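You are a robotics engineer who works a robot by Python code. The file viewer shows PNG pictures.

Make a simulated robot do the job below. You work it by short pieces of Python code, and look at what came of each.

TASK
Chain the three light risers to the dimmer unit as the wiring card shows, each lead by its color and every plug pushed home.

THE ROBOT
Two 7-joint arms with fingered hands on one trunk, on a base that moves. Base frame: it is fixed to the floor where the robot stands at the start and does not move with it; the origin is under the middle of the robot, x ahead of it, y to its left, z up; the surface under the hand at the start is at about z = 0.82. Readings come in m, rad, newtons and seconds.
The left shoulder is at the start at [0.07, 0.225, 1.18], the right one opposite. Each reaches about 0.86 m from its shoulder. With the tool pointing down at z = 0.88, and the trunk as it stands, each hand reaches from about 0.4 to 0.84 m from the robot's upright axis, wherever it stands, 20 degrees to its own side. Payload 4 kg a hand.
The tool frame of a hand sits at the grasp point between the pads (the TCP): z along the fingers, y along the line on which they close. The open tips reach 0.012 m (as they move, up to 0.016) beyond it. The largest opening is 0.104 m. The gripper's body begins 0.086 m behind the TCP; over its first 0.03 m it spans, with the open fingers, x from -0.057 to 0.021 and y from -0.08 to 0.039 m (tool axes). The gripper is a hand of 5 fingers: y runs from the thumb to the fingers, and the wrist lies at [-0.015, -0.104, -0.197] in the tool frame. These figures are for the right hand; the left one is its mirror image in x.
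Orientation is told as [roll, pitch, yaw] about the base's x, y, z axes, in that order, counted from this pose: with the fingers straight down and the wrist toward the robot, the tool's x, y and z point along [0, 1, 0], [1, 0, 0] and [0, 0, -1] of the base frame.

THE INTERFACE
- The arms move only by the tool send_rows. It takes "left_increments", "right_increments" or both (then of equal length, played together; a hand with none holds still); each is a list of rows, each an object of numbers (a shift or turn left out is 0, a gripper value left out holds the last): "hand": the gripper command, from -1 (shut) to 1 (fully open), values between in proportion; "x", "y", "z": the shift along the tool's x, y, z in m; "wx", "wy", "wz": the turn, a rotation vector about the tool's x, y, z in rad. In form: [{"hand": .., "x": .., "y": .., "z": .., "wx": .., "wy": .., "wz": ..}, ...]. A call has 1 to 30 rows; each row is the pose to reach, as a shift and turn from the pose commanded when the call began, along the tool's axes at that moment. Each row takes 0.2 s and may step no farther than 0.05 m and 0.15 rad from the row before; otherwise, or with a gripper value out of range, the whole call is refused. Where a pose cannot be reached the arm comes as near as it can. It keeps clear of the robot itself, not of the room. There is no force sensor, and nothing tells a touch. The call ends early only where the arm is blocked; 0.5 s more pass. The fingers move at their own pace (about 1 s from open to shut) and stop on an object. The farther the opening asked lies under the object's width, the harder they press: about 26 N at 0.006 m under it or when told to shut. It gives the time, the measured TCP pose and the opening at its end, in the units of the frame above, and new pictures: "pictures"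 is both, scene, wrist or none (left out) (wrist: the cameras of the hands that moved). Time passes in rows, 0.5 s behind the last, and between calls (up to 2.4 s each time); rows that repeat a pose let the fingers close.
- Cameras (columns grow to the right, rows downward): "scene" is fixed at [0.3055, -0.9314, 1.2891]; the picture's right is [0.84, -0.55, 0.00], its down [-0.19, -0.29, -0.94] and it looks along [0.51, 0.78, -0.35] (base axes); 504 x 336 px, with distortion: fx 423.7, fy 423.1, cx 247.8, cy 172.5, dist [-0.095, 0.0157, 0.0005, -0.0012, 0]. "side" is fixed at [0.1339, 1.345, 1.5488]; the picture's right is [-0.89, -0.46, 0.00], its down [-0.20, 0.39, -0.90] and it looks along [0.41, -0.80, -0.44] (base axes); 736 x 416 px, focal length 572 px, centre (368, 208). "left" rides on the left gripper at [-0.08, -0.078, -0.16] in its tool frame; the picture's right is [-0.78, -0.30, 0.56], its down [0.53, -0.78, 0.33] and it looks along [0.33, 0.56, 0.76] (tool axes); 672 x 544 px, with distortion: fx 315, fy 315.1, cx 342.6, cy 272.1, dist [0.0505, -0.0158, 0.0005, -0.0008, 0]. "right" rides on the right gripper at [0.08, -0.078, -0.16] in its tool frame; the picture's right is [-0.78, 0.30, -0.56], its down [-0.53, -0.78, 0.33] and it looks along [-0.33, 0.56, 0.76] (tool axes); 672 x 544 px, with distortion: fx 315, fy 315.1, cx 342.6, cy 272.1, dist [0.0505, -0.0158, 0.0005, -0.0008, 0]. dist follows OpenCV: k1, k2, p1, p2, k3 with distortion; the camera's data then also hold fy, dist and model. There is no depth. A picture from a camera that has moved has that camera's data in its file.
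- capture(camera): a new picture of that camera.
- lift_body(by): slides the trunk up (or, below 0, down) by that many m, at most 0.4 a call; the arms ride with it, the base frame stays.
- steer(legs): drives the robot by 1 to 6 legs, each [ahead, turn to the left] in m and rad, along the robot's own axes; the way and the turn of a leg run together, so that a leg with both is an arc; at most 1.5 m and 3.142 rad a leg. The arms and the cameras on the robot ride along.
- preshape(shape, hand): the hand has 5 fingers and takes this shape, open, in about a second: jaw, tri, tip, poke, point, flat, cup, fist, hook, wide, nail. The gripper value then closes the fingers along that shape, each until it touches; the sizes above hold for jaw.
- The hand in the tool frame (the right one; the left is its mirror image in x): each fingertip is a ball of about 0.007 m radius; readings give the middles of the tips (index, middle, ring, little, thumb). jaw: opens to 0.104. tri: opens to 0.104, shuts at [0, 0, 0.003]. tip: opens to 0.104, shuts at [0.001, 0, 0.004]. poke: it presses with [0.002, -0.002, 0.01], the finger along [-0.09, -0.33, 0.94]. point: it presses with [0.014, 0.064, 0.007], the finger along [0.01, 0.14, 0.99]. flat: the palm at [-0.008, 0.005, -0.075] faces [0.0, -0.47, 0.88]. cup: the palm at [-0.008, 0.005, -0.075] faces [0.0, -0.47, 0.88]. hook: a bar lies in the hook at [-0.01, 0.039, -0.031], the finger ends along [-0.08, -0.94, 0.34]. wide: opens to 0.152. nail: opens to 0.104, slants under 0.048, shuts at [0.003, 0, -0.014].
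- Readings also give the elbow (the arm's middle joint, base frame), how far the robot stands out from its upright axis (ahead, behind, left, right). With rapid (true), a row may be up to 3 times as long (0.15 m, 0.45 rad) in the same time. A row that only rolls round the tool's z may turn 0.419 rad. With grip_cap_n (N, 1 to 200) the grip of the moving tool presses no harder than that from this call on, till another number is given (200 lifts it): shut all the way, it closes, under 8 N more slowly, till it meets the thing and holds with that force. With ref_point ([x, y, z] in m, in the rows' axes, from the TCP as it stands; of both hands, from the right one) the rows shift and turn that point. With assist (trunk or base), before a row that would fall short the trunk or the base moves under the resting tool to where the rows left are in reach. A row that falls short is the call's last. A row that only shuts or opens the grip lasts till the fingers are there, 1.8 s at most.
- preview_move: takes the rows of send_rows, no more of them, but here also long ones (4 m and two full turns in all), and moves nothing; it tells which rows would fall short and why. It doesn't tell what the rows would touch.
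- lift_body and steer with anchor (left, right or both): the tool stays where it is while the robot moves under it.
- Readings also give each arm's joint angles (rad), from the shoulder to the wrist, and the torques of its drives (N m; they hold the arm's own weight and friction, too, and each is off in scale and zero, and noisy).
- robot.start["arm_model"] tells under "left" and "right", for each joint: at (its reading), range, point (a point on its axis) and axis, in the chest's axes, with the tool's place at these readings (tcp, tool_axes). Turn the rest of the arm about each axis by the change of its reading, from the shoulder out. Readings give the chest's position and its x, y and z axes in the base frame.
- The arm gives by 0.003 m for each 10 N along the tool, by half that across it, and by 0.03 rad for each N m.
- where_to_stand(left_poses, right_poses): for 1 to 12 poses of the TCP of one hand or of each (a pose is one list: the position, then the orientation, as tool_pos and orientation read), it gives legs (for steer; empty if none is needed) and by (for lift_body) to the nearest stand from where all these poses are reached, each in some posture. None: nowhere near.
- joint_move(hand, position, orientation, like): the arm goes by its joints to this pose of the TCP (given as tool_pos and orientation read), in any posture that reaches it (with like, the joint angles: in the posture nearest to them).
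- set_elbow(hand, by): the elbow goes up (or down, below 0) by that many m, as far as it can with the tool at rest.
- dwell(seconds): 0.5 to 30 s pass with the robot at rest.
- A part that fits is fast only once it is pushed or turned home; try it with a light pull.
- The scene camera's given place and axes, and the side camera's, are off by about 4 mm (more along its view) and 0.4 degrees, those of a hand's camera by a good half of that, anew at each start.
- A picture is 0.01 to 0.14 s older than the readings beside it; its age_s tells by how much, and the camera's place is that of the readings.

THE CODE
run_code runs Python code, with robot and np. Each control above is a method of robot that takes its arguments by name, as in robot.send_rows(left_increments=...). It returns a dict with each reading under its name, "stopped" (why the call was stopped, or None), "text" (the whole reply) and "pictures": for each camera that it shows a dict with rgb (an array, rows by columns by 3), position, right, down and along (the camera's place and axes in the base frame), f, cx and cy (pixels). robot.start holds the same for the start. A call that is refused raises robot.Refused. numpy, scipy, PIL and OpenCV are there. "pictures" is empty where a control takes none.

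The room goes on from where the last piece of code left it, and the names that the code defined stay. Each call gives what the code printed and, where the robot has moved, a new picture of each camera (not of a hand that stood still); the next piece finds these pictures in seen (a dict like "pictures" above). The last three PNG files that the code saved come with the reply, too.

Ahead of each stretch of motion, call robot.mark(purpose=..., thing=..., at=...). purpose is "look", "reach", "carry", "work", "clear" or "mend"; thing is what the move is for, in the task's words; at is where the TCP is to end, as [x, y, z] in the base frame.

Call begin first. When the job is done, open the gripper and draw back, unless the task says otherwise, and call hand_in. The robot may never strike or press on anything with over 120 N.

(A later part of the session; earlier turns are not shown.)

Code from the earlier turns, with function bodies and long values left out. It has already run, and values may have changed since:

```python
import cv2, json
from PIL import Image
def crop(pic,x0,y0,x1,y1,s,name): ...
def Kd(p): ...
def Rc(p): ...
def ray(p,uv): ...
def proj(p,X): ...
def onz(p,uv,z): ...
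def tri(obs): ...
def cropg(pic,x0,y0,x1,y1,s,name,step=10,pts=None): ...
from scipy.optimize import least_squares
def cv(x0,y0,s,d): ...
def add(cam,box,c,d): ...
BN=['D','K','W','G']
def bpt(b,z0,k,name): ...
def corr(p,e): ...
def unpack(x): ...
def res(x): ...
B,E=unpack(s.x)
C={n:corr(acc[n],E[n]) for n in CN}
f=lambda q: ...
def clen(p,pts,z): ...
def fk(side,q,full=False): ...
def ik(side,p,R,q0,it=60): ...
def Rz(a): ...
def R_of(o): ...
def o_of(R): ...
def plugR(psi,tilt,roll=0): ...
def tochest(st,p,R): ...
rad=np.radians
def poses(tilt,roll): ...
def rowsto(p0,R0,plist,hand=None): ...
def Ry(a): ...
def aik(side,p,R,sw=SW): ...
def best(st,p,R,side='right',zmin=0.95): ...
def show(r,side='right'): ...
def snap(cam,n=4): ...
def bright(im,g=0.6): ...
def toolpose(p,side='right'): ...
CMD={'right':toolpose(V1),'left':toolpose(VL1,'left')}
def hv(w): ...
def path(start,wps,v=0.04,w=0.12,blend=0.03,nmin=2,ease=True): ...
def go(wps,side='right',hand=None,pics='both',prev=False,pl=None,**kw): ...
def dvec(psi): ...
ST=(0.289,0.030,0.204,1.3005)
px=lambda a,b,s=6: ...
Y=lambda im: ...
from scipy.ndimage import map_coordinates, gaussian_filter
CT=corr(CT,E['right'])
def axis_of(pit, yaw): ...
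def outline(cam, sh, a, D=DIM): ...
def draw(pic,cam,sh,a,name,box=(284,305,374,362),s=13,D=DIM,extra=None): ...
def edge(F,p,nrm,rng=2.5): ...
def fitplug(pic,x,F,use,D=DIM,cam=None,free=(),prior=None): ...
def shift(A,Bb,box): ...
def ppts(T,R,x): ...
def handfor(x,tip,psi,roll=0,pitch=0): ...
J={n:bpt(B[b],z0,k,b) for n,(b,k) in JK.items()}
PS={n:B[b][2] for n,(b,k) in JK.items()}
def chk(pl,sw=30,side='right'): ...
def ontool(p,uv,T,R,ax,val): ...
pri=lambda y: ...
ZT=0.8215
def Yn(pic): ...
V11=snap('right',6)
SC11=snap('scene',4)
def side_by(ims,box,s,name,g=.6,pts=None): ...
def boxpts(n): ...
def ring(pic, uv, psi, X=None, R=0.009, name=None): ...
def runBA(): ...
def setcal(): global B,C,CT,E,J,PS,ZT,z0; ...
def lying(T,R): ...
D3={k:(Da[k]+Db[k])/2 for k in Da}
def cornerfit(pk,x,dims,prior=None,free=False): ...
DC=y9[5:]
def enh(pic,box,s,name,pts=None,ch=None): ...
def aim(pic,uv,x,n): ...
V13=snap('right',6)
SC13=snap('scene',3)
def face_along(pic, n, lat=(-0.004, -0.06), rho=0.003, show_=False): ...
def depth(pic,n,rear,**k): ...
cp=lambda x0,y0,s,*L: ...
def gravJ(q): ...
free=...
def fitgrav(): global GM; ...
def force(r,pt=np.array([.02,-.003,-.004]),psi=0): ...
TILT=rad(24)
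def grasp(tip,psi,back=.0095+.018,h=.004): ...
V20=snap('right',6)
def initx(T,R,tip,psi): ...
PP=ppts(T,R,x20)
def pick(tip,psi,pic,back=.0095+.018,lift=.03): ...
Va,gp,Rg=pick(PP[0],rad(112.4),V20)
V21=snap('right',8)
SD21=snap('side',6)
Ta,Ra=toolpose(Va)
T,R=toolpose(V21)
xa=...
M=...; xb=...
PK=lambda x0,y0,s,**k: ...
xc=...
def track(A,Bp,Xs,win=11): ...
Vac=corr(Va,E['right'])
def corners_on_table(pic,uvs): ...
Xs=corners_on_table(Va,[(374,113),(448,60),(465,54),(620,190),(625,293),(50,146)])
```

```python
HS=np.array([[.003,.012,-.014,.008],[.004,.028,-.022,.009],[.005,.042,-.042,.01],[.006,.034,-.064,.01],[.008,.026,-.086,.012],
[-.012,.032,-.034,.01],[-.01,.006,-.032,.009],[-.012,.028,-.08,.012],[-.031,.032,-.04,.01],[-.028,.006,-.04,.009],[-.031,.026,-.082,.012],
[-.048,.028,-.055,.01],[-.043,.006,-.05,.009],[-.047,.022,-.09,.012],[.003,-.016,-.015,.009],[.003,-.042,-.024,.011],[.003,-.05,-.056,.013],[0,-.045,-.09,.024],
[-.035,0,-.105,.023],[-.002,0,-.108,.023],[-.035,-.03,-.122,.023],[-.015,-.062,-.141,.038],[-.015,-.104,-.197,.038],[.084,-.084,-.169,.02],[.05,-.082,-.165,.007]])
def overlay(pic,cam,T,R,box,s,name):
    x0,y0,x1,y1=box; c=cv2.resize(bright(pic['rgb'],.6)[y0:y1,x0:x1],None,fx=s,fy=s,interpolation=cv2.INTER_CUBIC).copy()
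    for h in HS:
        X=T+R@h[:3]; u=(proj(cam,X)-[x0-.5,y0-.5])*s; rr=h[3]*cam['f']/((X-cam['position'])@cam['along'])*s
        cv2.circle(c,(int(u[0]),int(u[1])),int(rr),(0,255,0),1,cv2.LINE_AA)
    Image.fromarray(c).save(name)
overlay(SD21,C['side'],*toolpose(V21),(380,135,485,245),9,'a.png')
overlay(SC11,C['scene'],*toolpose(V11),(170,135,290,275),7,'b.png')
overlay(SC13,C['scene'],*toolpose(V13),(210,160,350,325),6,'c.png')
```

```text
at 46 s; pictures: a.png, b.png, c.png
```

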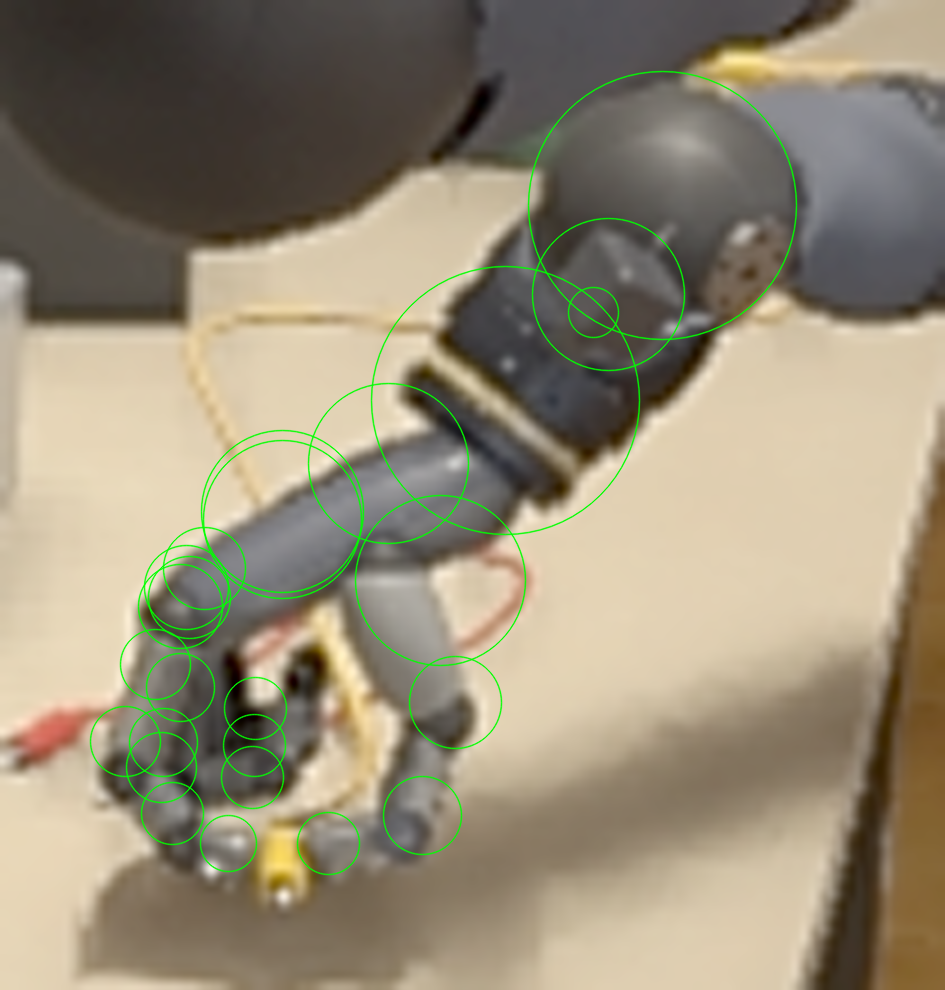

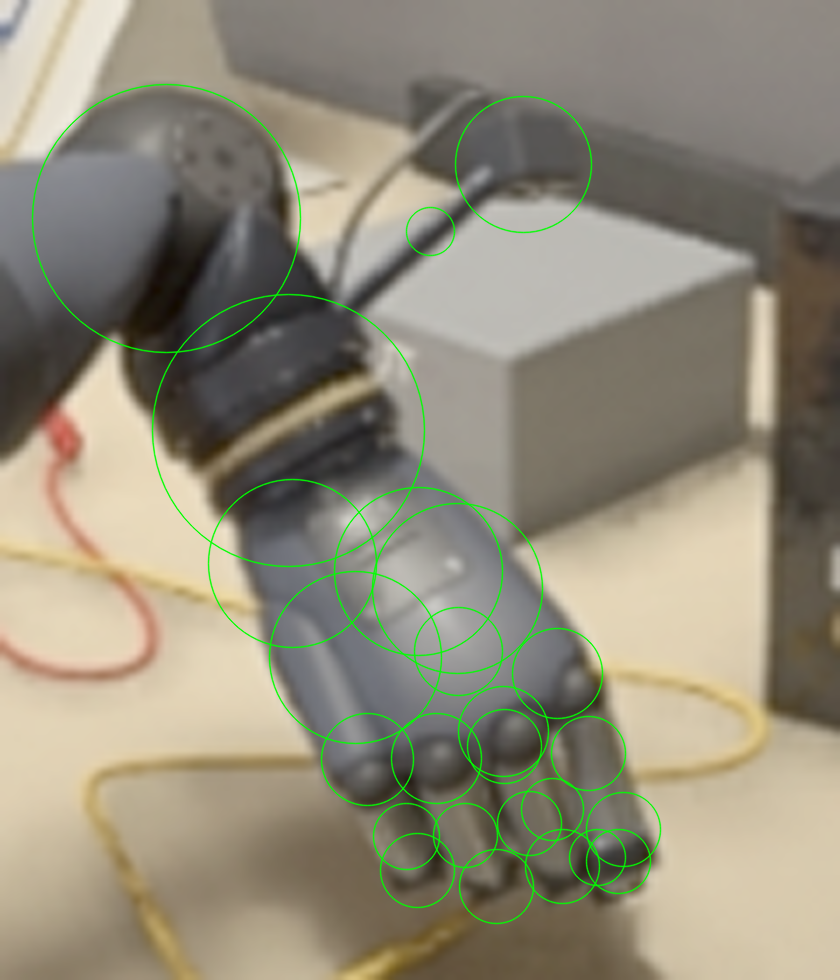

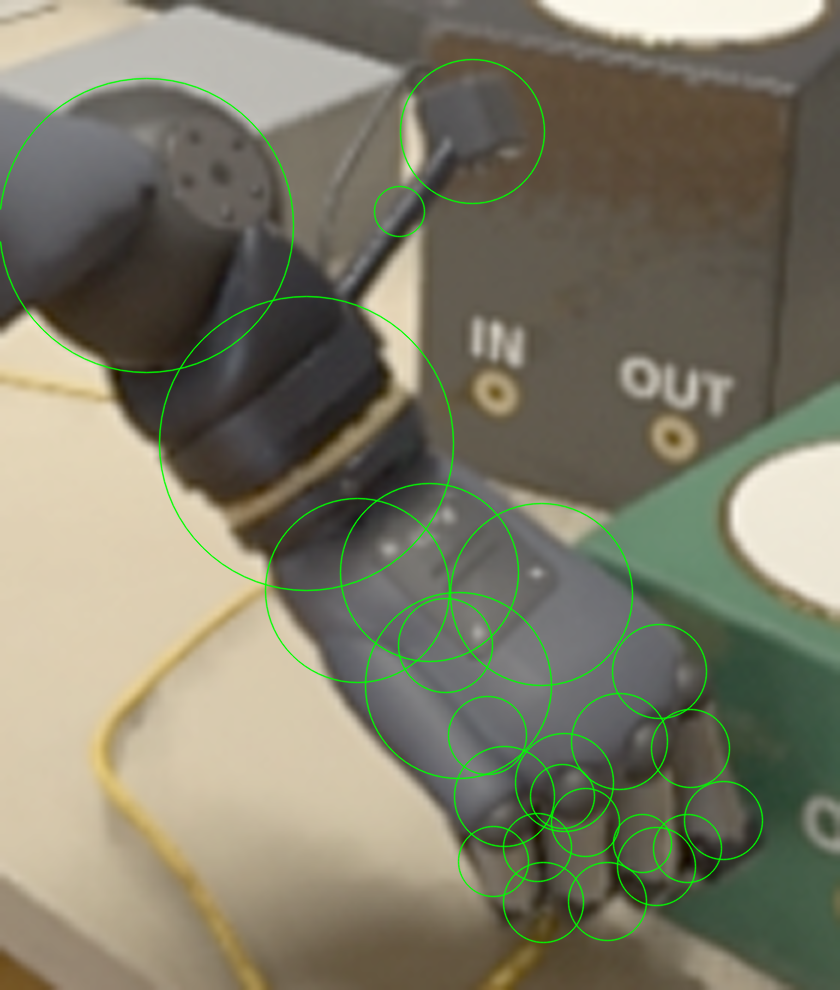

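```python
HS[1]=[.004,.026,-.017,.008]; HS[2]=[.005,.042,-.035,.009]; HS[3]=[.006,.035,-.06,.009]; HS[21,3]=.033; HS[23,3]=.018
def boxdist(X,n):
    x,y,ps,w,dp,h=B[n][:6]; c=np.array([x,y,ZT+h/2])+dvec(ps)*dp/2
    q=np.abs((X-c)@Rz(ps))-np.array([dp/2,w/2,h/2]); return np.linalg.norm(np.maximum(q,0),axis=-1)+np.minimum(q.max(-1),0)
def clear(p,R,sw=40):
    X=p+HS[:,:3]@R.T; rr=HS[:,3]; a=aik('right',*tochest(ST,p,R),sw=np.array([rad(sw)])); m=None
    if a:
        q,m,El,W=a; tb=lambda v:Rz(ST[2])@v+[ST[0],ST[1],ST[3]]; El,W=tb(El[0]),tb(W); t=np.linspace(.15,1,7)[:,None]
        X=np.vstack([X,W+(El-W)*t]); rr=np.r_[rr,np.linspace(.037,.052,7)]; m=m[0]
    o={n:(boxdist(X,n)-rr) for n in BN}; o['T']=X[:,2]-rr-ZT
    return {n:(int(round(v.min()*1000)),int(v.argmin())) for n,v in o.items()},m,(q[0] if a else None)
def chk2(pl,sw=40,step=2):
    for p,R in pl[::step]+[pl[-1]]:
        o,m,q=clear(p,R,sw); print(p.round(3),{k:v for k,v in o.items() if v[0]<45},None if m is None else (round(m,2),q.round(2)))
xh=xb.copy(); xh[3]+=rad(1.5); xh[4]+=rad(.6); v_=xh[:3]-CT['position']; xh[:3]+=v_/np.linalg.norm(v_)*.0008
n='WO'; d=dvec(PS[n]); ROLL=rad(22)
pre=handfor(xh,J[n]-0.016*d,PS[n],ROLL)
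p,R=CMD['right']
wps=[(p+[0.04,-0.09,.055],plugR(rad(102),TILT)),(np.array([0.735,-0.17,0.925]),plugR(rad(62),TILT,rad(10))),(np.array([0.785,-0.37,0.955]),plugR(rad(22),TILT,rad(22))),
     (np.array([0.87,-0.445,0.965]),plugR(rad(11),TILT,rad(25))),(np.array([0.965,-0.48,0.945]),pre[1]),(pre[0]-.008*d+[0,0,.03],pre[1]),pre]
pl=go(wps,prev=True,blend=.035,v=.036); chk2(pl)
```

```text
28 rows
every row is in reach
right fingertips at the last pose, as now bent (base frame): [[1.002, -0.487, 0.856], [0.976, -0.492, 0.889], [0.957, -0.491, 0.891], [0.944, -0.494, 0.892], [0.997, -0.466, 0.866]]
[0.628 0.159 0.849] {'T': (34, 14)} (np.float64(0.53), array([ 0.34,  0.44, -1.26,  1.99, -0.02, -1.07,  1.38]))
[0.649 0.112 0.878] {} (np.float64(0.38), array([ 0.25,  0.54, -1.1 ,  2.13,  0.01, -1.13,  1.34]))
[0.671 0.051 0.901] {} (np.float64(0.26), array([ 0.09,  0.62, -0.85,  2.25,  0.05, -1.18,  1.29]))
[ 0.691 -0.016  0.909] {} (np.float64(0.2), array([-0.12,  0.63, -0.54,  2.32,  0.12, -1.21,  1.26]))
[ 0.71  -0.083  0.916] {} (np.float64(0.17), array([-0.27,  0.59, -0.23,  2.34,  0.21, -1.26,  1.2 ]))
[ 0.729 -0.15   0.923] {} (np.float64(0.18), array([-0.34,  0.53,  0.02,  2.33,  0.31, -1.33,  1.16]))
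[ 0.746 -0.215  0.932] {} (np.float64(0.23), array([-0.34,  0.51,  0.23,  2.28,  0.4 , -1.41,  1.19]))
[ 0.762 -0.279  0.941] {} (np.float64(0.31), array([-0.31,  0.52,  0.39,  2.2 ,  0.48, -1.49,  1.27]))
[ 0.779 -0.344  0.951] {} (np.float64(0.44), array([-0.26,  0.57,  0.51,  2.08,  0.53, -1.56,  1.37]))
[ 0.816 -0.397  0.959] {'G': (29, 8)} (np.float64(0.43), array([-0.14,  0.67,  0.51,  1.88,  0.57, -1.58,  1.44]))
[ 0.87  -0.441  0.963] {'K': (44, 15), 'G': (31, 1)} (np.float64(0.47), array([ 0.05,  0.77,  0.41,  1.6 ,  0.58, -1.54,  1.49]))
[ 0.933 -0.468  0.952] {'G': (28, 8)} (np.float64(0.6), array([ 0.3 ,  0.82,  0.21,  1.29,  0.54, -1.4 ,  1.45]))
[ 0.979 -0.478  0.913] {'G': (32, 11)} (np.float64(0.8), array([ 0.53,  0.79,  0.01,  0.95,  0.51, -1.21,  1.41]))
[ 1.    -0.474  0.857] {'W': (37, 14), 'G': (32, 18), 'T': (35, 1)} (np.float64(0.58), array([ 0.68,  0.73, -0.13,  0.61,  0.52, -0.99,  1.35]))
[ 1.003 -0.474  0.846] {'W': (34, 14), 'G': (32, 20), 'T': (24, 1)} (np.float64(0.48), array([ 0.73,  0.71, -0.16,  0.52,  0.53, -0.93,  1.33]))
at 46 s; pictures: scene, side
```

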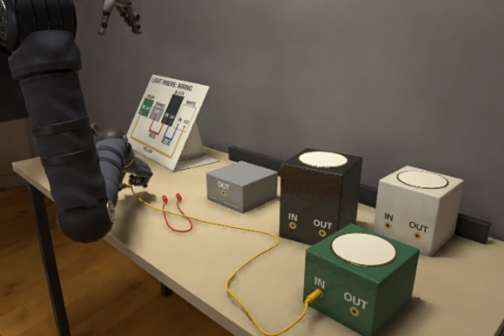

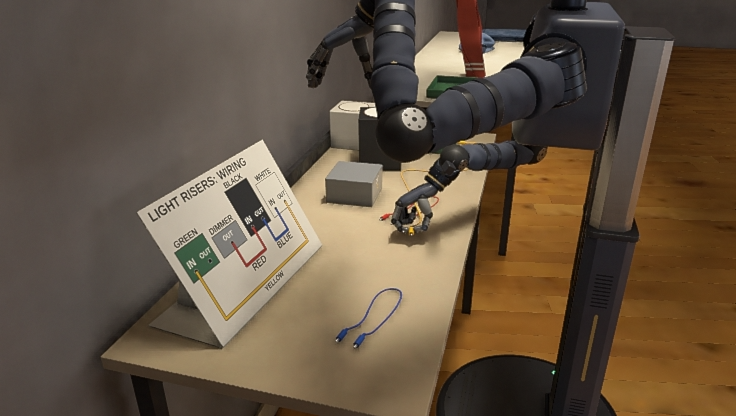

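```python
ST0=ST
for nn,roll in [('WO',12),('WO',17),('WO',22),('WI',30)]:
    for zc in (1.3,1.24,1.2,1.16):
        ST=(ST0[0],ST0[1],ST0[2],zc); dd=dvec(PS[nn])
        a=handfor(xh,J[nn]-0.016*dd,PS[nn],rad(roll)); o,m,q=clear(*a); o2,m2,q2=clear(a[0]+.026*dd,a[1]); o3,m3,q3=clear(a[0]+.04*dd,a[1])
        print(nn,roll,zc,{k:v for k,v in o.items() if k!='D'},o2['K'],o2['W'],None if q3 is None else q3.round(2))
ST=ST0
```

```text
WO 12 1.3 {'K': (26, 22), 'W': (34, 14), 'G': (31, 20), 'T': (28, 0)} (25, 25) (8, 14) None
WO 12 1.24 {'K': (26, 22), 'W': (34, 14), 'G': (31, 20), 'T': (28, 0)} (21, 25) (8, 14) [ 0.81  0.7  -0.25  0.63  0.32 -1.01  1.48]
WO 12 1.2 {'K': (26, 22), 'W': (34, 14), 'G': (31, 20), 'T': (28, 0)} (18, 25) (8, 14) [ 0.8   0.74 -0.23  0.76  0.33 -1.13  1.48]
WO 12 1.16 {'K': (26, 22), 'W': (34, 14), 'G': (31, 20), 'T': (28, 0)} (16, 25) (8, 14) [ 0.82  0.77 -0.23  0.85  0.35 -1.23  1.48]
WO 17 1.3 {'K': (42, 22), 'W': (34, 14), 'G': (32, 20), 'T': (26, 1)} (38, 25) (8, 14) None
WO 17 1.24 {'K': (42, 22), 'W': (34, 14), 'G': (32, 20), 'T': (26, 1)} (33, 25) (8, 14) [ 0.87  0.71 -0.28  0.53  0.43 -1.    1.41]
WO 17 1.2 {'K': (42, 22), 'W': (34, 14), 'G': (32, 20), 'T': (26, 1)} (31, 25) (8, 14) [ 0.85  0.75 -0.25  0.68  0.44 -1.13  1.43]
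WO 17 1.16 {'K': (42, 25), 'W': (34, 14), 'G': (32, 20), 'T': (26, 1)} (29, 25) (8, 14) [ 0.87  0.79 -0.25  0.77  0.45 -1.23  1.44]
WO 22 1.3 {'K': (58, 25), 'W': (34, 14), 'G': (32, 20), 'T': (24, 1)} (59, 22) (8, 14) None
WO 22 1.24 {'K': (55, 25), 'W': (34, 14), 'G': (32, 20), 'T': (24, 1)} (46, 25) (8, 14) [ 0.97  0.7  -0.33  0.37  0.56 -0.97  1.31]
WO 22 1.2 {'K': (54, 25), 'W': (34, 14), 'G': (32, 20), 'T': (24, 1)} (44, 25) (8, 14) [ 0.92  0.76 -0.29  0.57  0.54 -1.12  1.37]
WO 22 1.16 {'K': (53, 25), 'W': (34, 14), 'G': (32, 20), 'T': (24, 1)} (42, 25) (8, 14) [ 0.93  0.79 -0.28  0.68  0.55 -1.23  1.39]
WI 30 1.3 {'K': (20, 21), 'W': (34, 14), 'G': (31, 20), 'T': (20, 1)} (26, 21) (8, 14) [ 0.83  0.64 -0.28  0.47  0.63 -0.99  1.39]
WI 30 1.24 {'K': (20, 21), 'W': (34, 14), 'G': (31, 20), 'T': (20, 1)} (25, 25) (8, 14) [ 0.76  0.71 -0.22  0.75  0.61 -1.19  1.48]
WI 30 1.2 {'K': (20, 21), 'W': (34, 14), 'G': (31, 20), 'T': (20, 1)} (21, 25) (8, 14) [ 0.77  0.74 -0.21  0.85  0.62 -1.3   1.51]
WI 30 1.16 {'K': (20, 21), 'W': (34, 14), 'G': (31, 20), 'T': (20, 1)} (18, 25) (8, 14) [ 0.8   0.78 -0.22  0.93  0.63 -1.39  1.54]
at 46 s; pictures: none, as the robot has not moved
```

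```python
ROLL=rad(18); pre=handfor(xh,J[n]-0.016*d,PS[n],ROLL)
p,R=CMD['right']
wps=[(p+[0.04,-0.09,.055],plugR(rad(102),TILT)),(np.array([0.735,-0.17,0.925]),plugR(rad(62),TILT,rad(10))),(np.array([0.785,-0.36,0.955]),plugR(rad(22),TILT,rad(22))),
     (np.array([0.87,-0.438,0.962]),plugR(rad(11),TILT,rad(25))),(np.array([0.95,-0.472,0.955]),plugR(rad(11),TILT,rad(21))),(pre[0]+[0,0,.1],pre[1])]
pl=go(wps,prev=True,blend=.035,v=.034); chk2(pl[14:])
robot.mark(purpose='carry',thing='second plug of the yellow lead to white OUT',at=[float(a) for a in pre[0]])
r=go(None,pl=pl); print(force(r,psi=PS[n]))
V22=snap('right',6)
cropg(bright(V22['rgb'],.5),292,302,376,357,14,'a.png')
```

```text
27 rows
every row is in reach
right fingertips at the last pose, as now bent (base frame): [[1.002, -0.487, 0.957], [0.975, -0.49, 0.99], [0.956, -0.489, 0.991], [0.944, -0.491, 0.992], [0.997, -0.466, 0.966]]
[ 0.758 -0.257  0.939] {} (np.float64(0.28), array([-0.32,  0.52,  0.34,  2.23,  0.45, -1.47,  1.26]))
[ 0.774 -0.319  0.949] {} (np.float64(0.39), array([-0.27,  0.56,  0.46,  2.13,  0.51, -1.55,  1.36]))
[ 0.802 -0.375  0.956] {'G': (37, 8)} (np.float64(0.42), array([-0.18,  0.63,  0.51,  1.96,  0.55, -1.59,  1.45]))
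[ 0.85 -0.42  0.96] {'G': (28, 1)} (np.float64(0.45), array([-0.02,  0.73,  0.45,  1.72,  0.57, -1.56,  1.49]))
[ 0.907 -0.454  0.959] {'K': (40, 15), 'G': (29, 8)} (np.float64(0.54), array([ 0.19,  0.8 ,  0.3 ,  1.45,  0.54, -1.47,  1.47]))
[ 0.969 -0.472  0.952] {'G': (44, 11)} (np.float64(0.68), array([ 0.47,  0.82,  0.07,  1.13,  0.49, -1.33,  1.44]))
[ 1.003 -0.475  0.946] {'W': (34, 14)} (np.float64(0.77), array([ 0.63,  0.8 , -0.07,  0.94,  0.45, -1.24,  1.44]))
[ 1.003 -0.475  0.946] {'W': (34, 14)} (np.float64(0.77), array([ 0.63,  0.8 , -0.07,  0.94,  0.45, -1.24,  1.44]))
t 51.9 stopped None | pos [1.0016, -0.4746, 0.9471] ori [0.421, 0.317, -1.405] w 0.0054
  q [0.625, 0.785, -0.038, 0.953, 0.422, -1.251, 1.431] tau [10.95, 8.29, 2.39, 4.31, -0.24, 0.44, 0.02] elbow [0.5997, -0.3703, 1.1221]
  tips [[0.003, 0.0083, -0.0137], [-0.0081, -0.0024, -0.0563], [-0.025, -0.0046, -0.0633], [-0.0352, -0.0048, -0.0688], [0.0022, -0.0134, -0.0153]] chest [0.2888, 0.0297, 1.3006]
  cam-TCP [ 1.0027 -0.4757  0.9466] minus cmd (mm) [-0.2712 -1.1547  0.6576] rot(mrad) [ 0.3223  4.0348 -0.5373]
(array([ 0.2, -0.1,  0. ]), array([-0.  , -0.27,  0.3 , -0.02,  0.  , -0.03,  0.04]))
at 52 s; pictures: scene, right, side, a.png
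```

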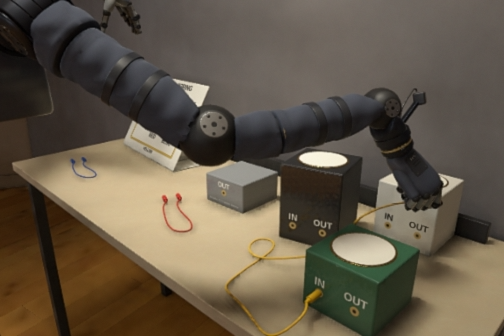

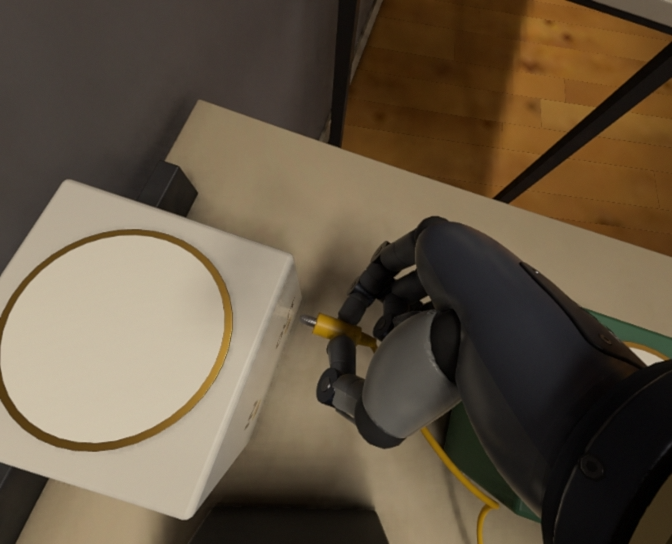

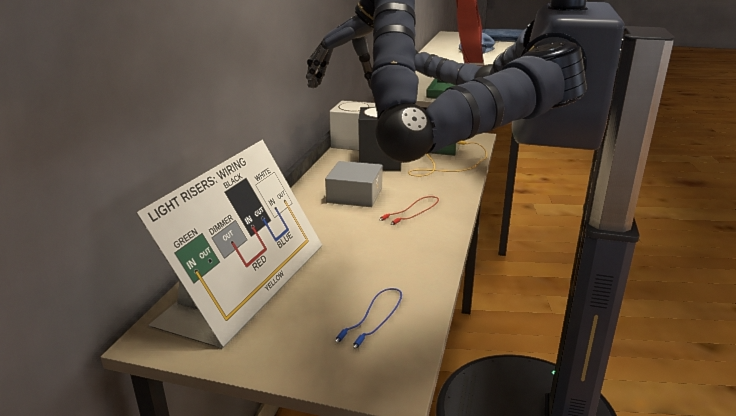

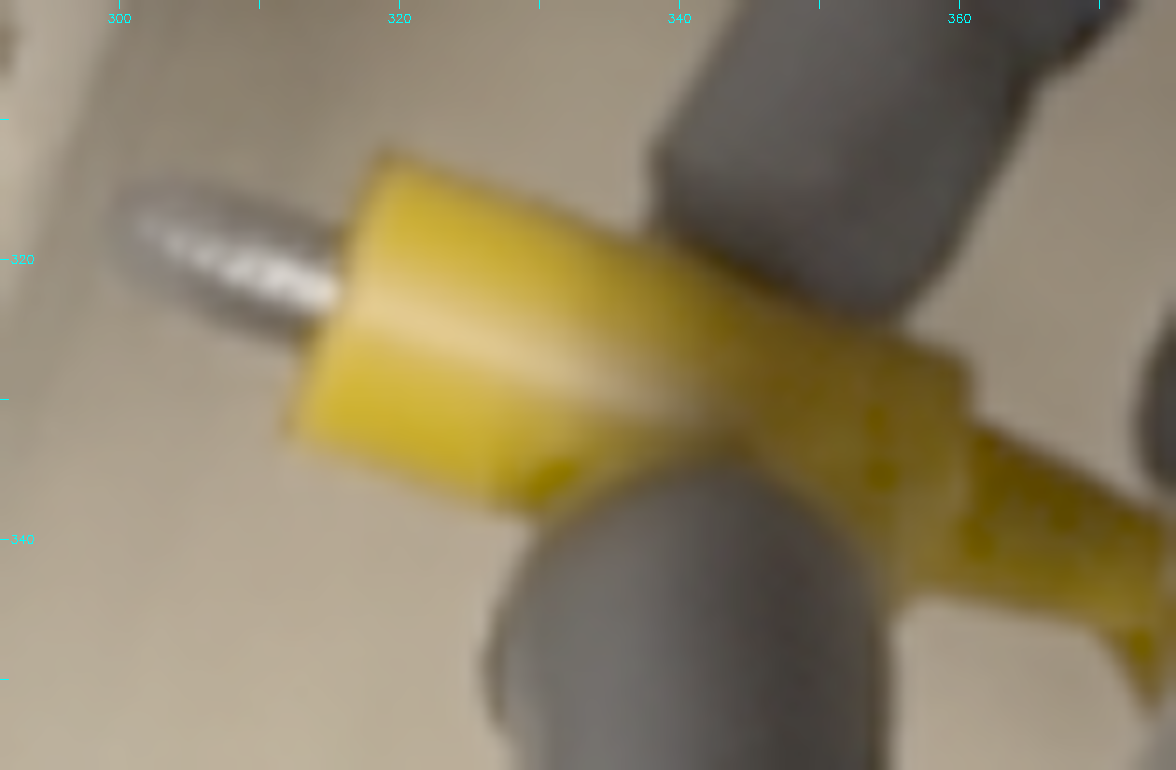

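```python
free.append((np.array(r['right_joint angles']),np.array(r['right_joint torques'])))
r=robot.lift_body(by=-0.1); show(r)
CMD['right']=(CMD['right'][0]+[0,0,-.1],CMD['right'][1]); CMD['left']=(CMD['left'][0]+[0,0,-.1],CMD['left'][1]); ST=(ST[0],ST[1],ST[2],ST[3]-.1)
V23=snap('right',10); SC23=snap('scene',4); T,R=toolpose(V23); print(T,(T-CMD['right'][0])*1000)
V23c=corr(V23,E['right'])
cropg(bright(V23['rgb'],.5),292,302,376,357,14,'a.png')
cropg(bright(V23['rgb'],.9),215,255,325,425,7,'b.png',pts=proj(V23c,[J['WO'],J['WI']]))
cropg(bright(SC23['rgb'],.6),375,185,460,265,12,'c.png',pts=proj(C['scene'],np.vstack([ppts(T,R,xh),J['WO']])))
```

```text
t 53.6 stopped None | pos [1.0014, -0.4744, 0.8476] ori [0.423, 0.317, -1.405] w 0.0059
  q [0.627, 0.794, -0.059, 0.951, 0.438, -1.246, 1.442] tau [11.06, 7.98, 1.8, 4.19, -0.18, 0.53, -0.04] elbow [0.6006, -0.3742, 1.0226]
  tips [[0.0037, 0.0094, -0.0129], [-0.0076, -0.0043, -0.0545], [-0.0255, -0.0056, -0.062], [-0.0368, -0.0071, -0.0666], [0.0022, -0.0134, -0.0153]] chest [0.289, 0.0288, 1.2001]
[ 1.0024 -0.4746  0.8467] [-0.5097 -0.0468  0.73  ]
at 54 s; pictures: scene, right, left, side, a.png, b.png, c.png
```

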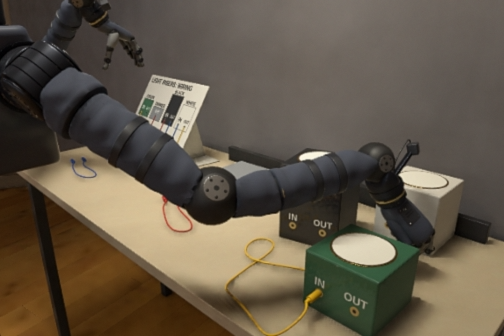

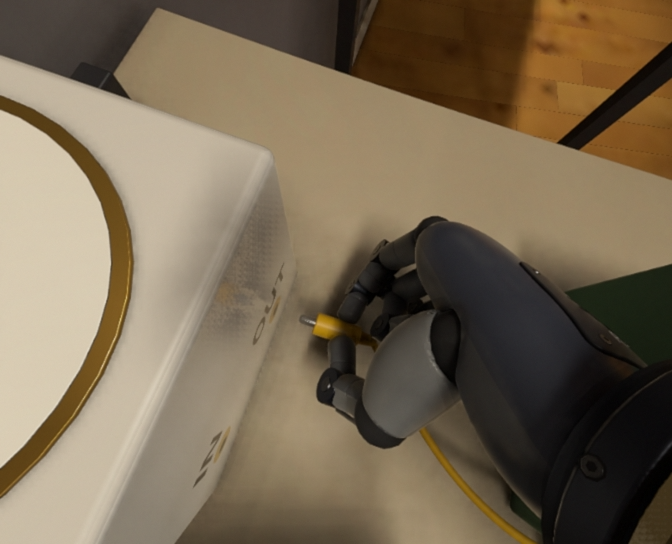

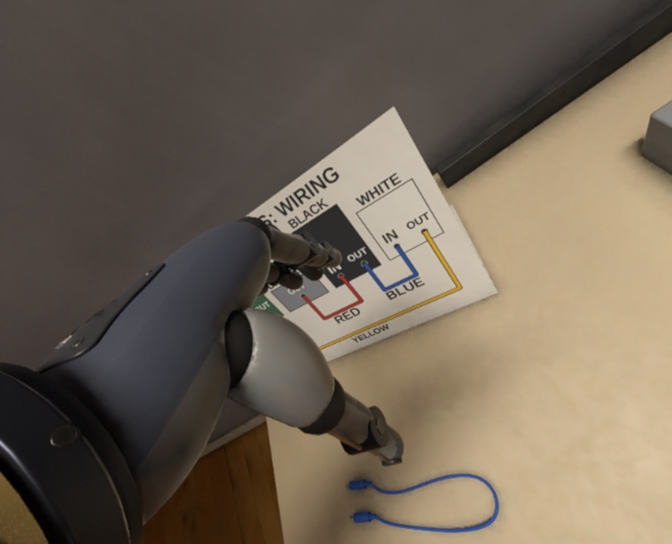

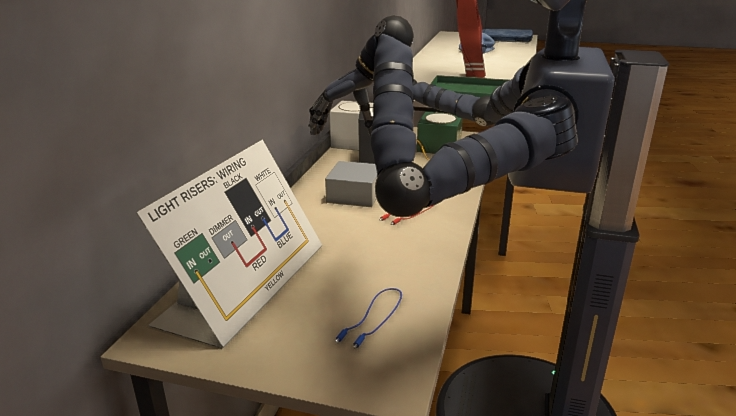

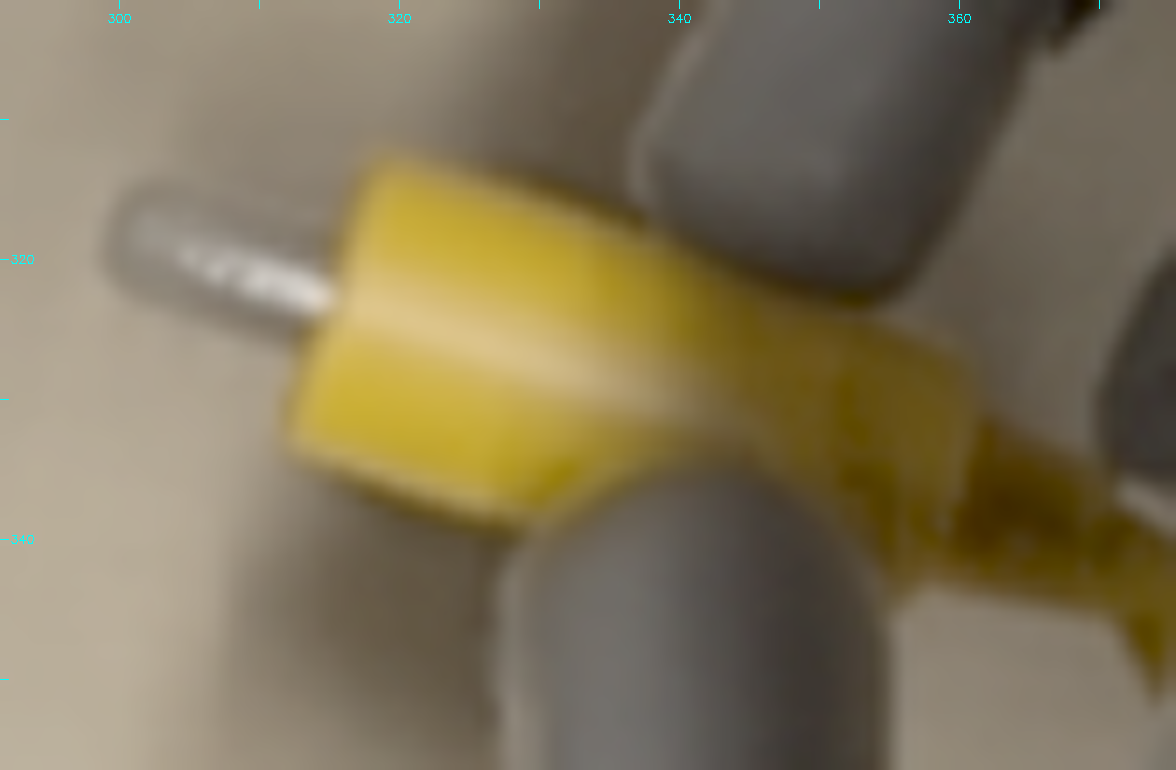

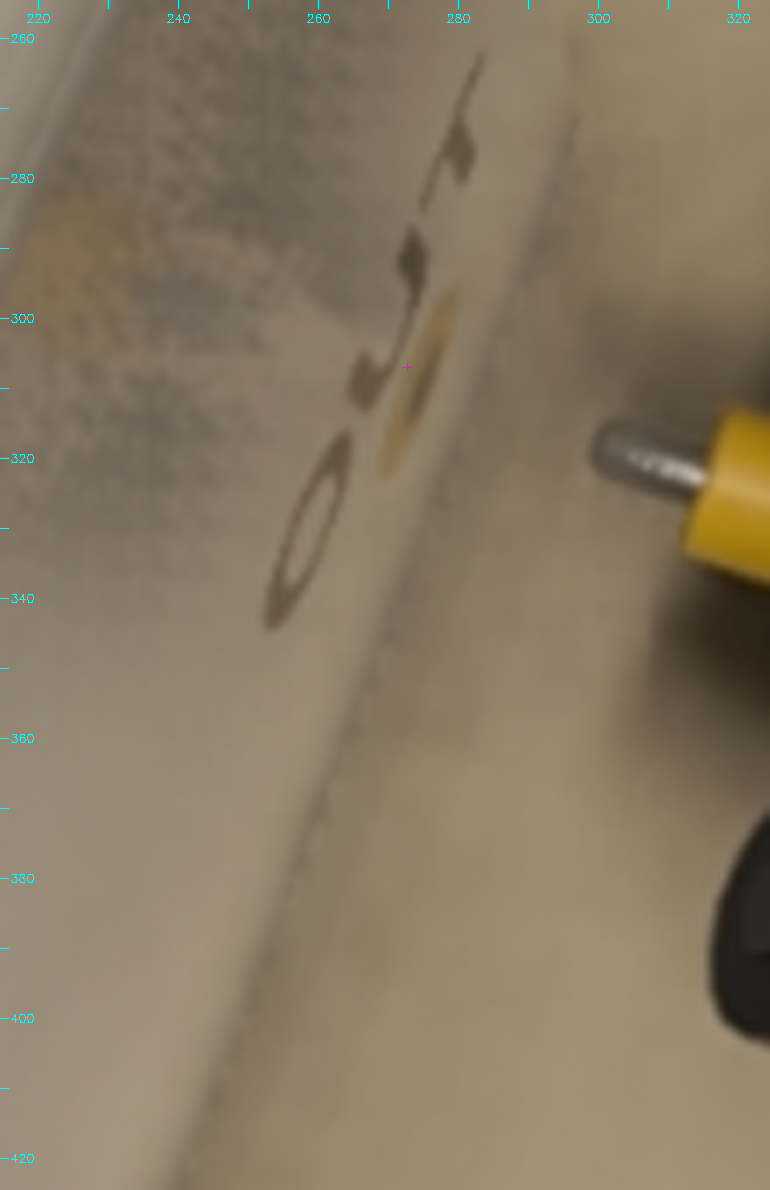

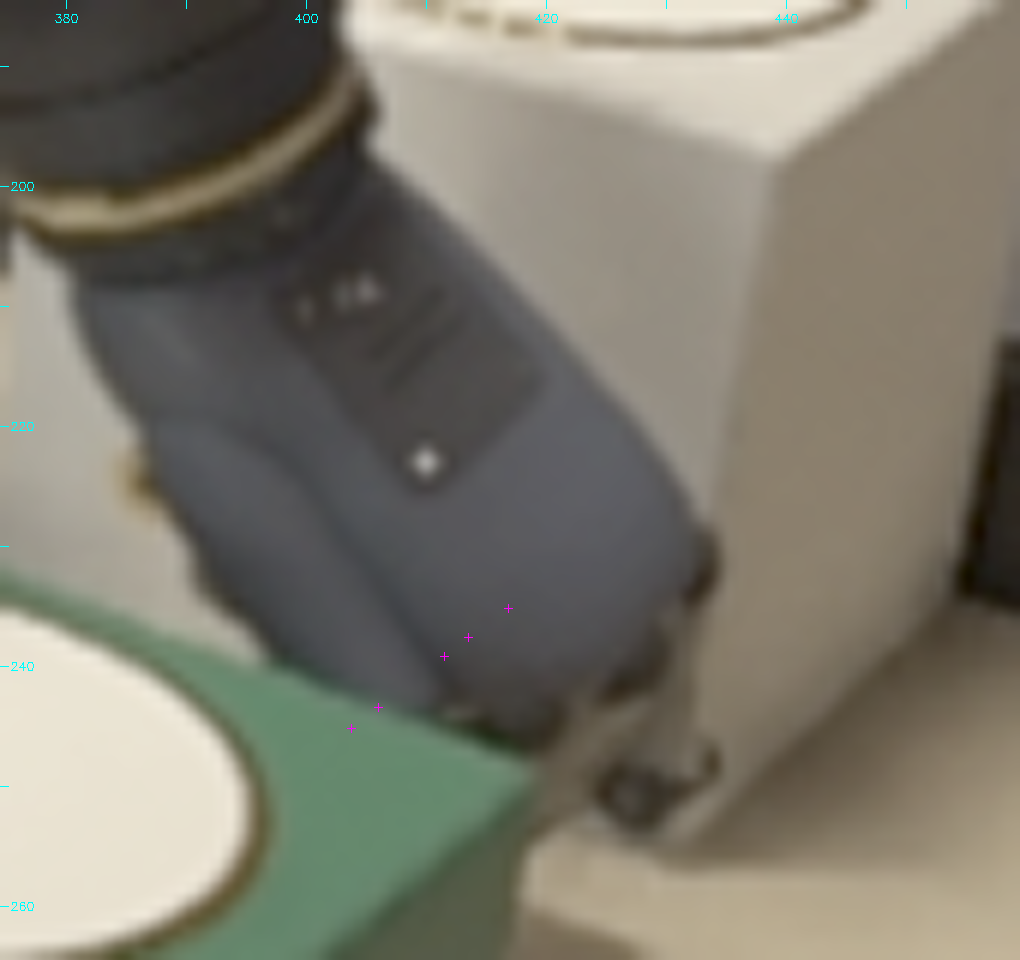

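```python
x1=cornerfit(PK(292,302,14,FT=(378,150),FB=(282,455),RT=(975,358),tip=(103,235)),xh,DC,prior=lambda y:[(y[3]-rad(24.5))/rad(1.5)])
x2,_,M=fitplug(V23,x1,Y(V23['rgb'].astype(float)),dict(top=[0,1,2,3,4],bot=range(4),front=range(6),rear=[2,3],btop=range(4),bbot=range(4),tip=[0]),D=D3,prior=lambda y:[(y[3]-rad(24.5))/rad(1.5)])
x3_,_,M2=fitplug(V22,x1,Y(V22['rgb'].astype(float)),dict(top=[0,1,2,3,4],bot=range(4),front=range(6),rear=[2,3],tip=[0]),D=D3,prior=lambda y:[(y[3]-rad(24.5))/rad(1.5)])
draw(V23,CT,x2[:3],axis_of(*x2[3:]),'a.png',box=(288,300,378,357),D=D3,extra=M)
enh(V23,(190,415,245,480),14,'b.png',pts=proj(V23c,J['WI']))
for x in (xh,x1,x2): aim(V23,(274.6,309.2),x,'WO')
print(ring(V23,(274.6,309.2),PS['WO'],J['WO']),ring(V23,(222,443),PS['WI'],J['WI']))
```

```text
sh [18.5673 -4.136  -5.8122] pit,yaw [24.2165 -2.3454] dims [] tip [27.1496 -4.5214 -1.9522] rms 0.68 sd [0.4872 0.5486 1.1259]
sh(mm) [18.339  -3.5074 -5.066 ] pit,yaw [24.0943 -2.9484] sd [0.1975 0.21   0.4363] [0.8027 0.3933] rms 0.56 {}
   tip(mm) [26.9253 -3.9918 -1.2262]
sh(mm) [18.907  -3.8717 -6.1186] pit,yaw [19.2092 -4.0546] sd [0.241  0.246  0.4872] [0.9793 0.45  ] rms 0.89 {}
   tip(mm) [27.7786 -4.5376 -3.0276]
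jack seen - model [-1.4  0.8  0. ] tip-jack (along,left,up) [-15.1  -0.9   0.7] axis yaw,up [-0.2 -0.1]
jack seen - model [-1.4  0.8  0. ] tip-jack (along,left,up) [-14.6   0.5   1. ] axis yaw,up [0.2 0.6]
jack seen - model [-1.4  0.8  0. ] tip-jack (along,left,up) [-14.6   0.2   0.1] axis yaw,up [0.7 0.9]
(array([274.2777, 308.8444]), np.float64(0.3082809304488982), np.float64(0.6393866408636669)) (array([221.4793, 444.2459]), np.float64(0.207061721210227), np.float64(0.45118933364306885))
at 54 s; pictures: a.png, b.png
```

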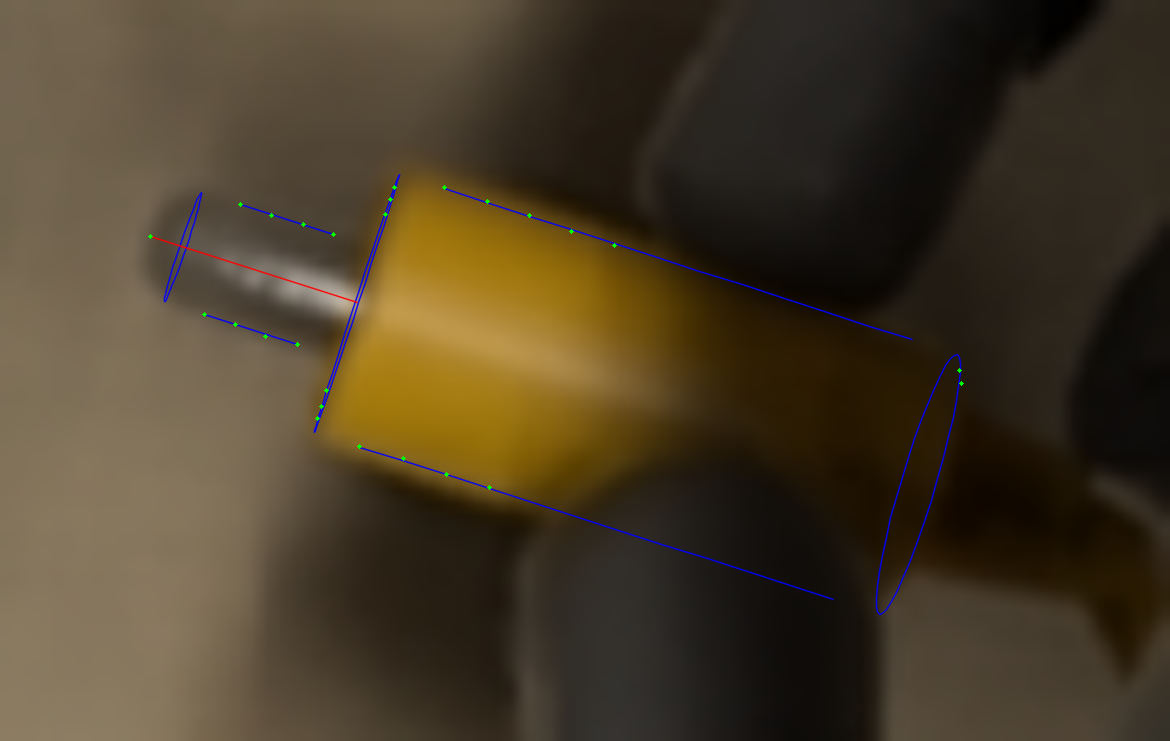

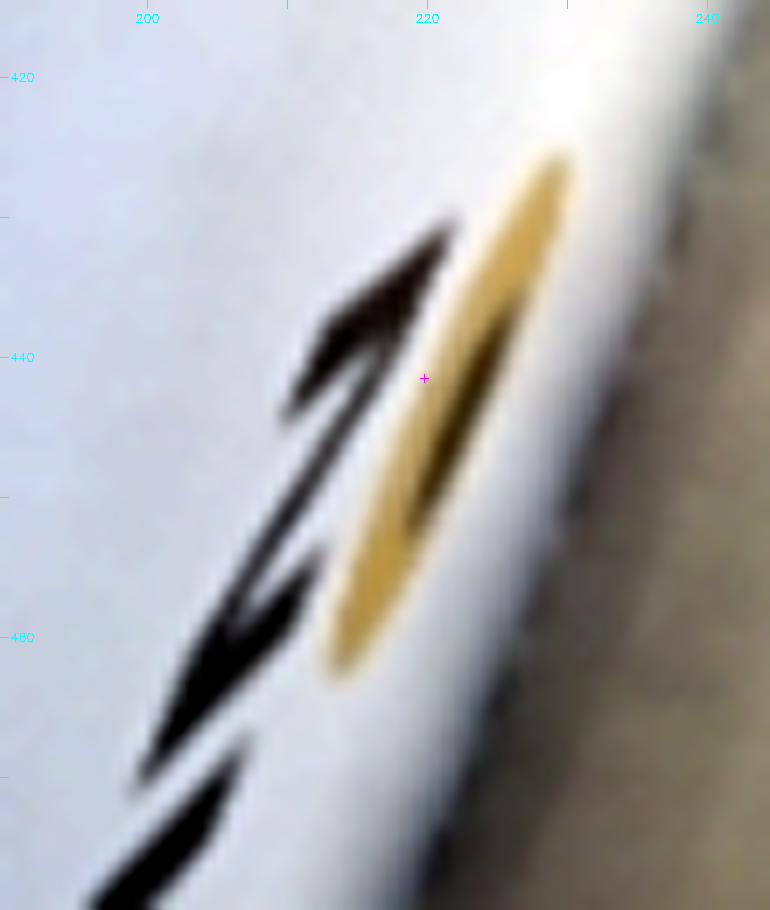

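```python
xh=(x1+x2)/2
def feed(pic,uv,n,extra=.0045):
    e=aim(pic,uv,xh,n); d=dvec(PS[n]); p,R=CMD['right']; p1=p+Rz(PS[n])@np.array([-e[0]-.004,-e[1],-e[2]])
    pl=[((p+p1)/2,R),(p1,R)]+[(p1+(.004+extra)*k*d,R) for k in (.38,.7,1)]
    r=go(None,pl=pl); print('force',force(r,psi=PS[n])); return r
def status(n,name='a.png',box=(275,285,395,365),s=9):
    V=snap('right',6); T,R=toolpose(V); tip=T+R@(xh[:3]+axis_of(*xh[3:5])*D3['Lt'])
    print('tip (no slip) - jack',(Rz(PS[n]).T@(tip-J[n])*1000).round(1))
    a=axis_of(*xh[3:5]); nn=np.cross(a,xh[:3]-CT['position']); nn/=np.linalg.norm(nn)
    pts=[xh[:3]-a*k+nn*DC[0]*s_ for k in (0,DC[1]) for s_ in (1,-1)]
    cropg(bright(V['rgb'],.6),*box,s,name,pts=proj(CT,pts)); return V
robot.mark(purpose='work',thing='yellow lead plug into white OUT',at=[float(a) for a in CMD['right'][0]+.024*d])
r=feed(V23,(274.4,309.0),'WO'); V24=status('WO')
```

```text
jack seen - model [-1.2  0.8  0. ] tip-jack (along,left,up) [-14.7   0.4   0.6] axis yaw,up [0.4 0.7]
t 55.0 stopped None | pos [1.0204, -0.4726, 0.8467] ori [0.421, 0.317, -1.406] w 0.0059
  q [0.728, 0.761, -0.096, 0.827, 0.405, -1.206, 1.412] tau [13.36, 7.0, 1.57, 4.96, -0.02, 0.92, 0.04] elbow [0.6194, -0.366, 1.0345]
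  tips [[0.0037, 0.0094, -0.0129], [-0.0082, -0.004, -0.0534], [-0.0253, -0.0057, -0.0614], [-0.0368, -0.0071, -0.0666], [0.0022, -0.0134, -0.0153]] chest [0.2888, 0.0288, 1.2001]
  cam-TCP [ 1.0199 -0.4729  0.8471] minus cmd (mm) [-1.9319 -1.7806  1.7103] rot(mrad) [ 1.2385  2.8159 -3.4674]
force (array([2.6, 0.1, 0.5]), array([ 0.53, -0.06, -0.25, -0.21, -0.02, -0.02,  0.  ]))
tip (no slip) - jack [ 1.5 -0.7  1. ]
at 55 s; pictures: scene, right, side, a.png
```

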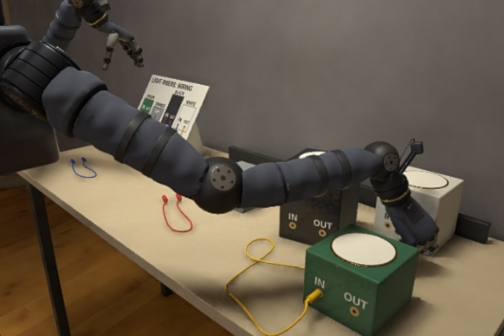

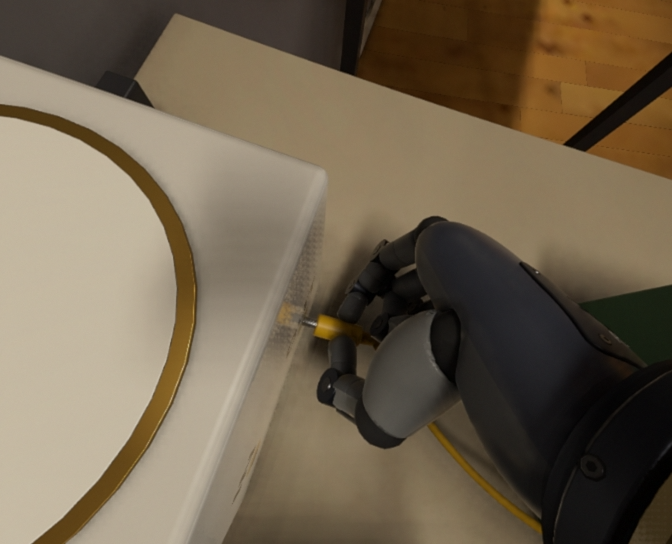

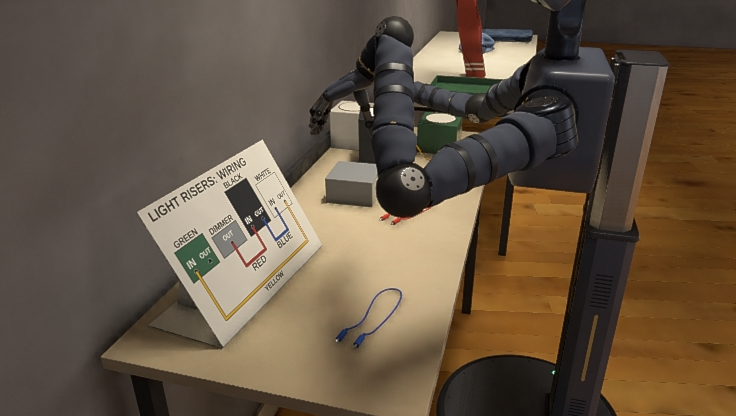

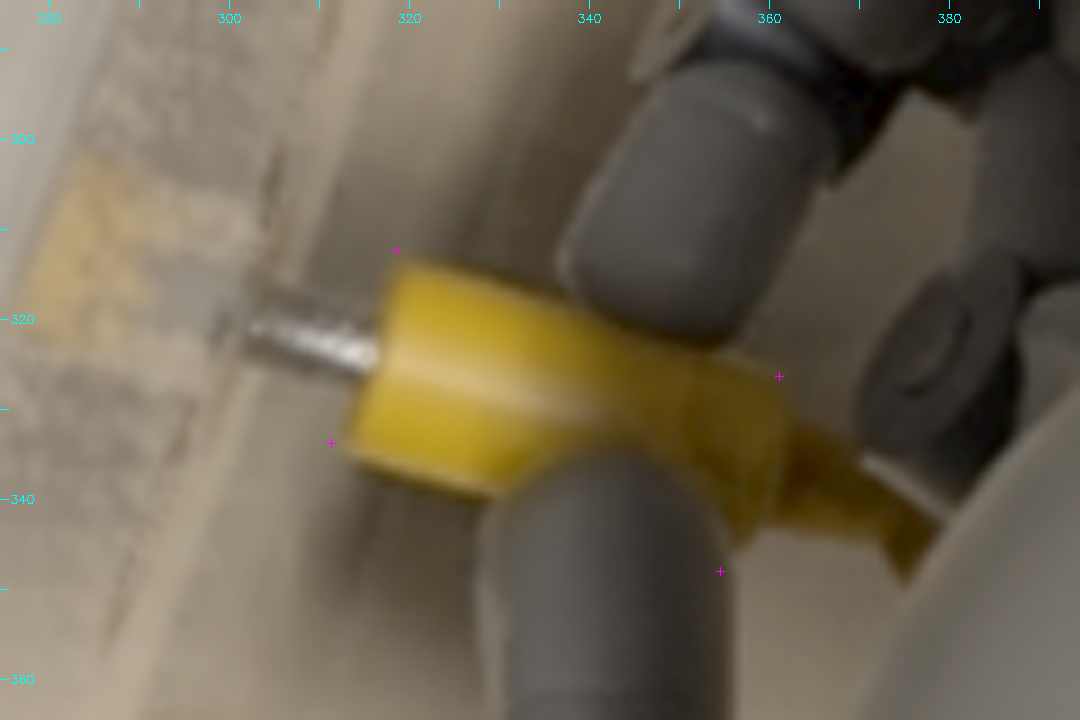

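```python
def push(n,steps,side=(0,0),cap=None,lead=0):
    d=dvec(PS[n]); l=dvec(PS[n]+np.pi/2); p,R=CMD['right']; o=l*side[0]+np.array([0,0,side[1]])
    pl=[(p+o*.5,R)]*lead+[(p+k*d+o*min(1,(i+1)/2),R) for i,k in enumerate(steps)]
    kw=dict(hand=-1,grip_cap_n=cap) if cap else {}
    r=go(None,pl=pl,**kw); print('force',force(r,psi=PS[n])); return r
r=push('WO',(.001,.003,.005),side=(.001,-.0005),cap=14,lead=1); V25=status('WO')
```

```text
t 56.2 stopped None | pos [1.0232, -0.4713, 0.8454] ori [0.419, 0.315, -1.41] w 0.0051
  q [0.747, 0.752, -0.103, 0.803, 0.396, -1.199, 1.408] tau [14.88, 6.15, 1.81, 5.32, 0.13, 1.49, 0.15] elbow [0.6241, -0.3618, 1.0365]
  tips [[0.0062, 0.0079, -0.0131], [-0.0077, -0.0026, -0.0578], [-0.0252, -0.0045, -0.0644], [-0.0377, -0.0046, -0.0708], [0.0008, -0.0126, -0.0158]] chest [0.2877, 0.0295, 1.1999]
  cam-TCP [ 1.024  -0.4717  0.8448] minus cmd (mm) [-2.5944 -2.5243 -0.0706] rot(mrad) [ 0.8155  4.9779 -5.5156]
force (array([ 5.8, -0.7,  0.3]), array([ 0.86, -0.21, -0.03, -0.48, -0.  , -0.04,  0.01]))
tip (no slip) - jack [ 5.8 -0.3 -1.4]
at 56 s; pictures: scene, side, a.png
```

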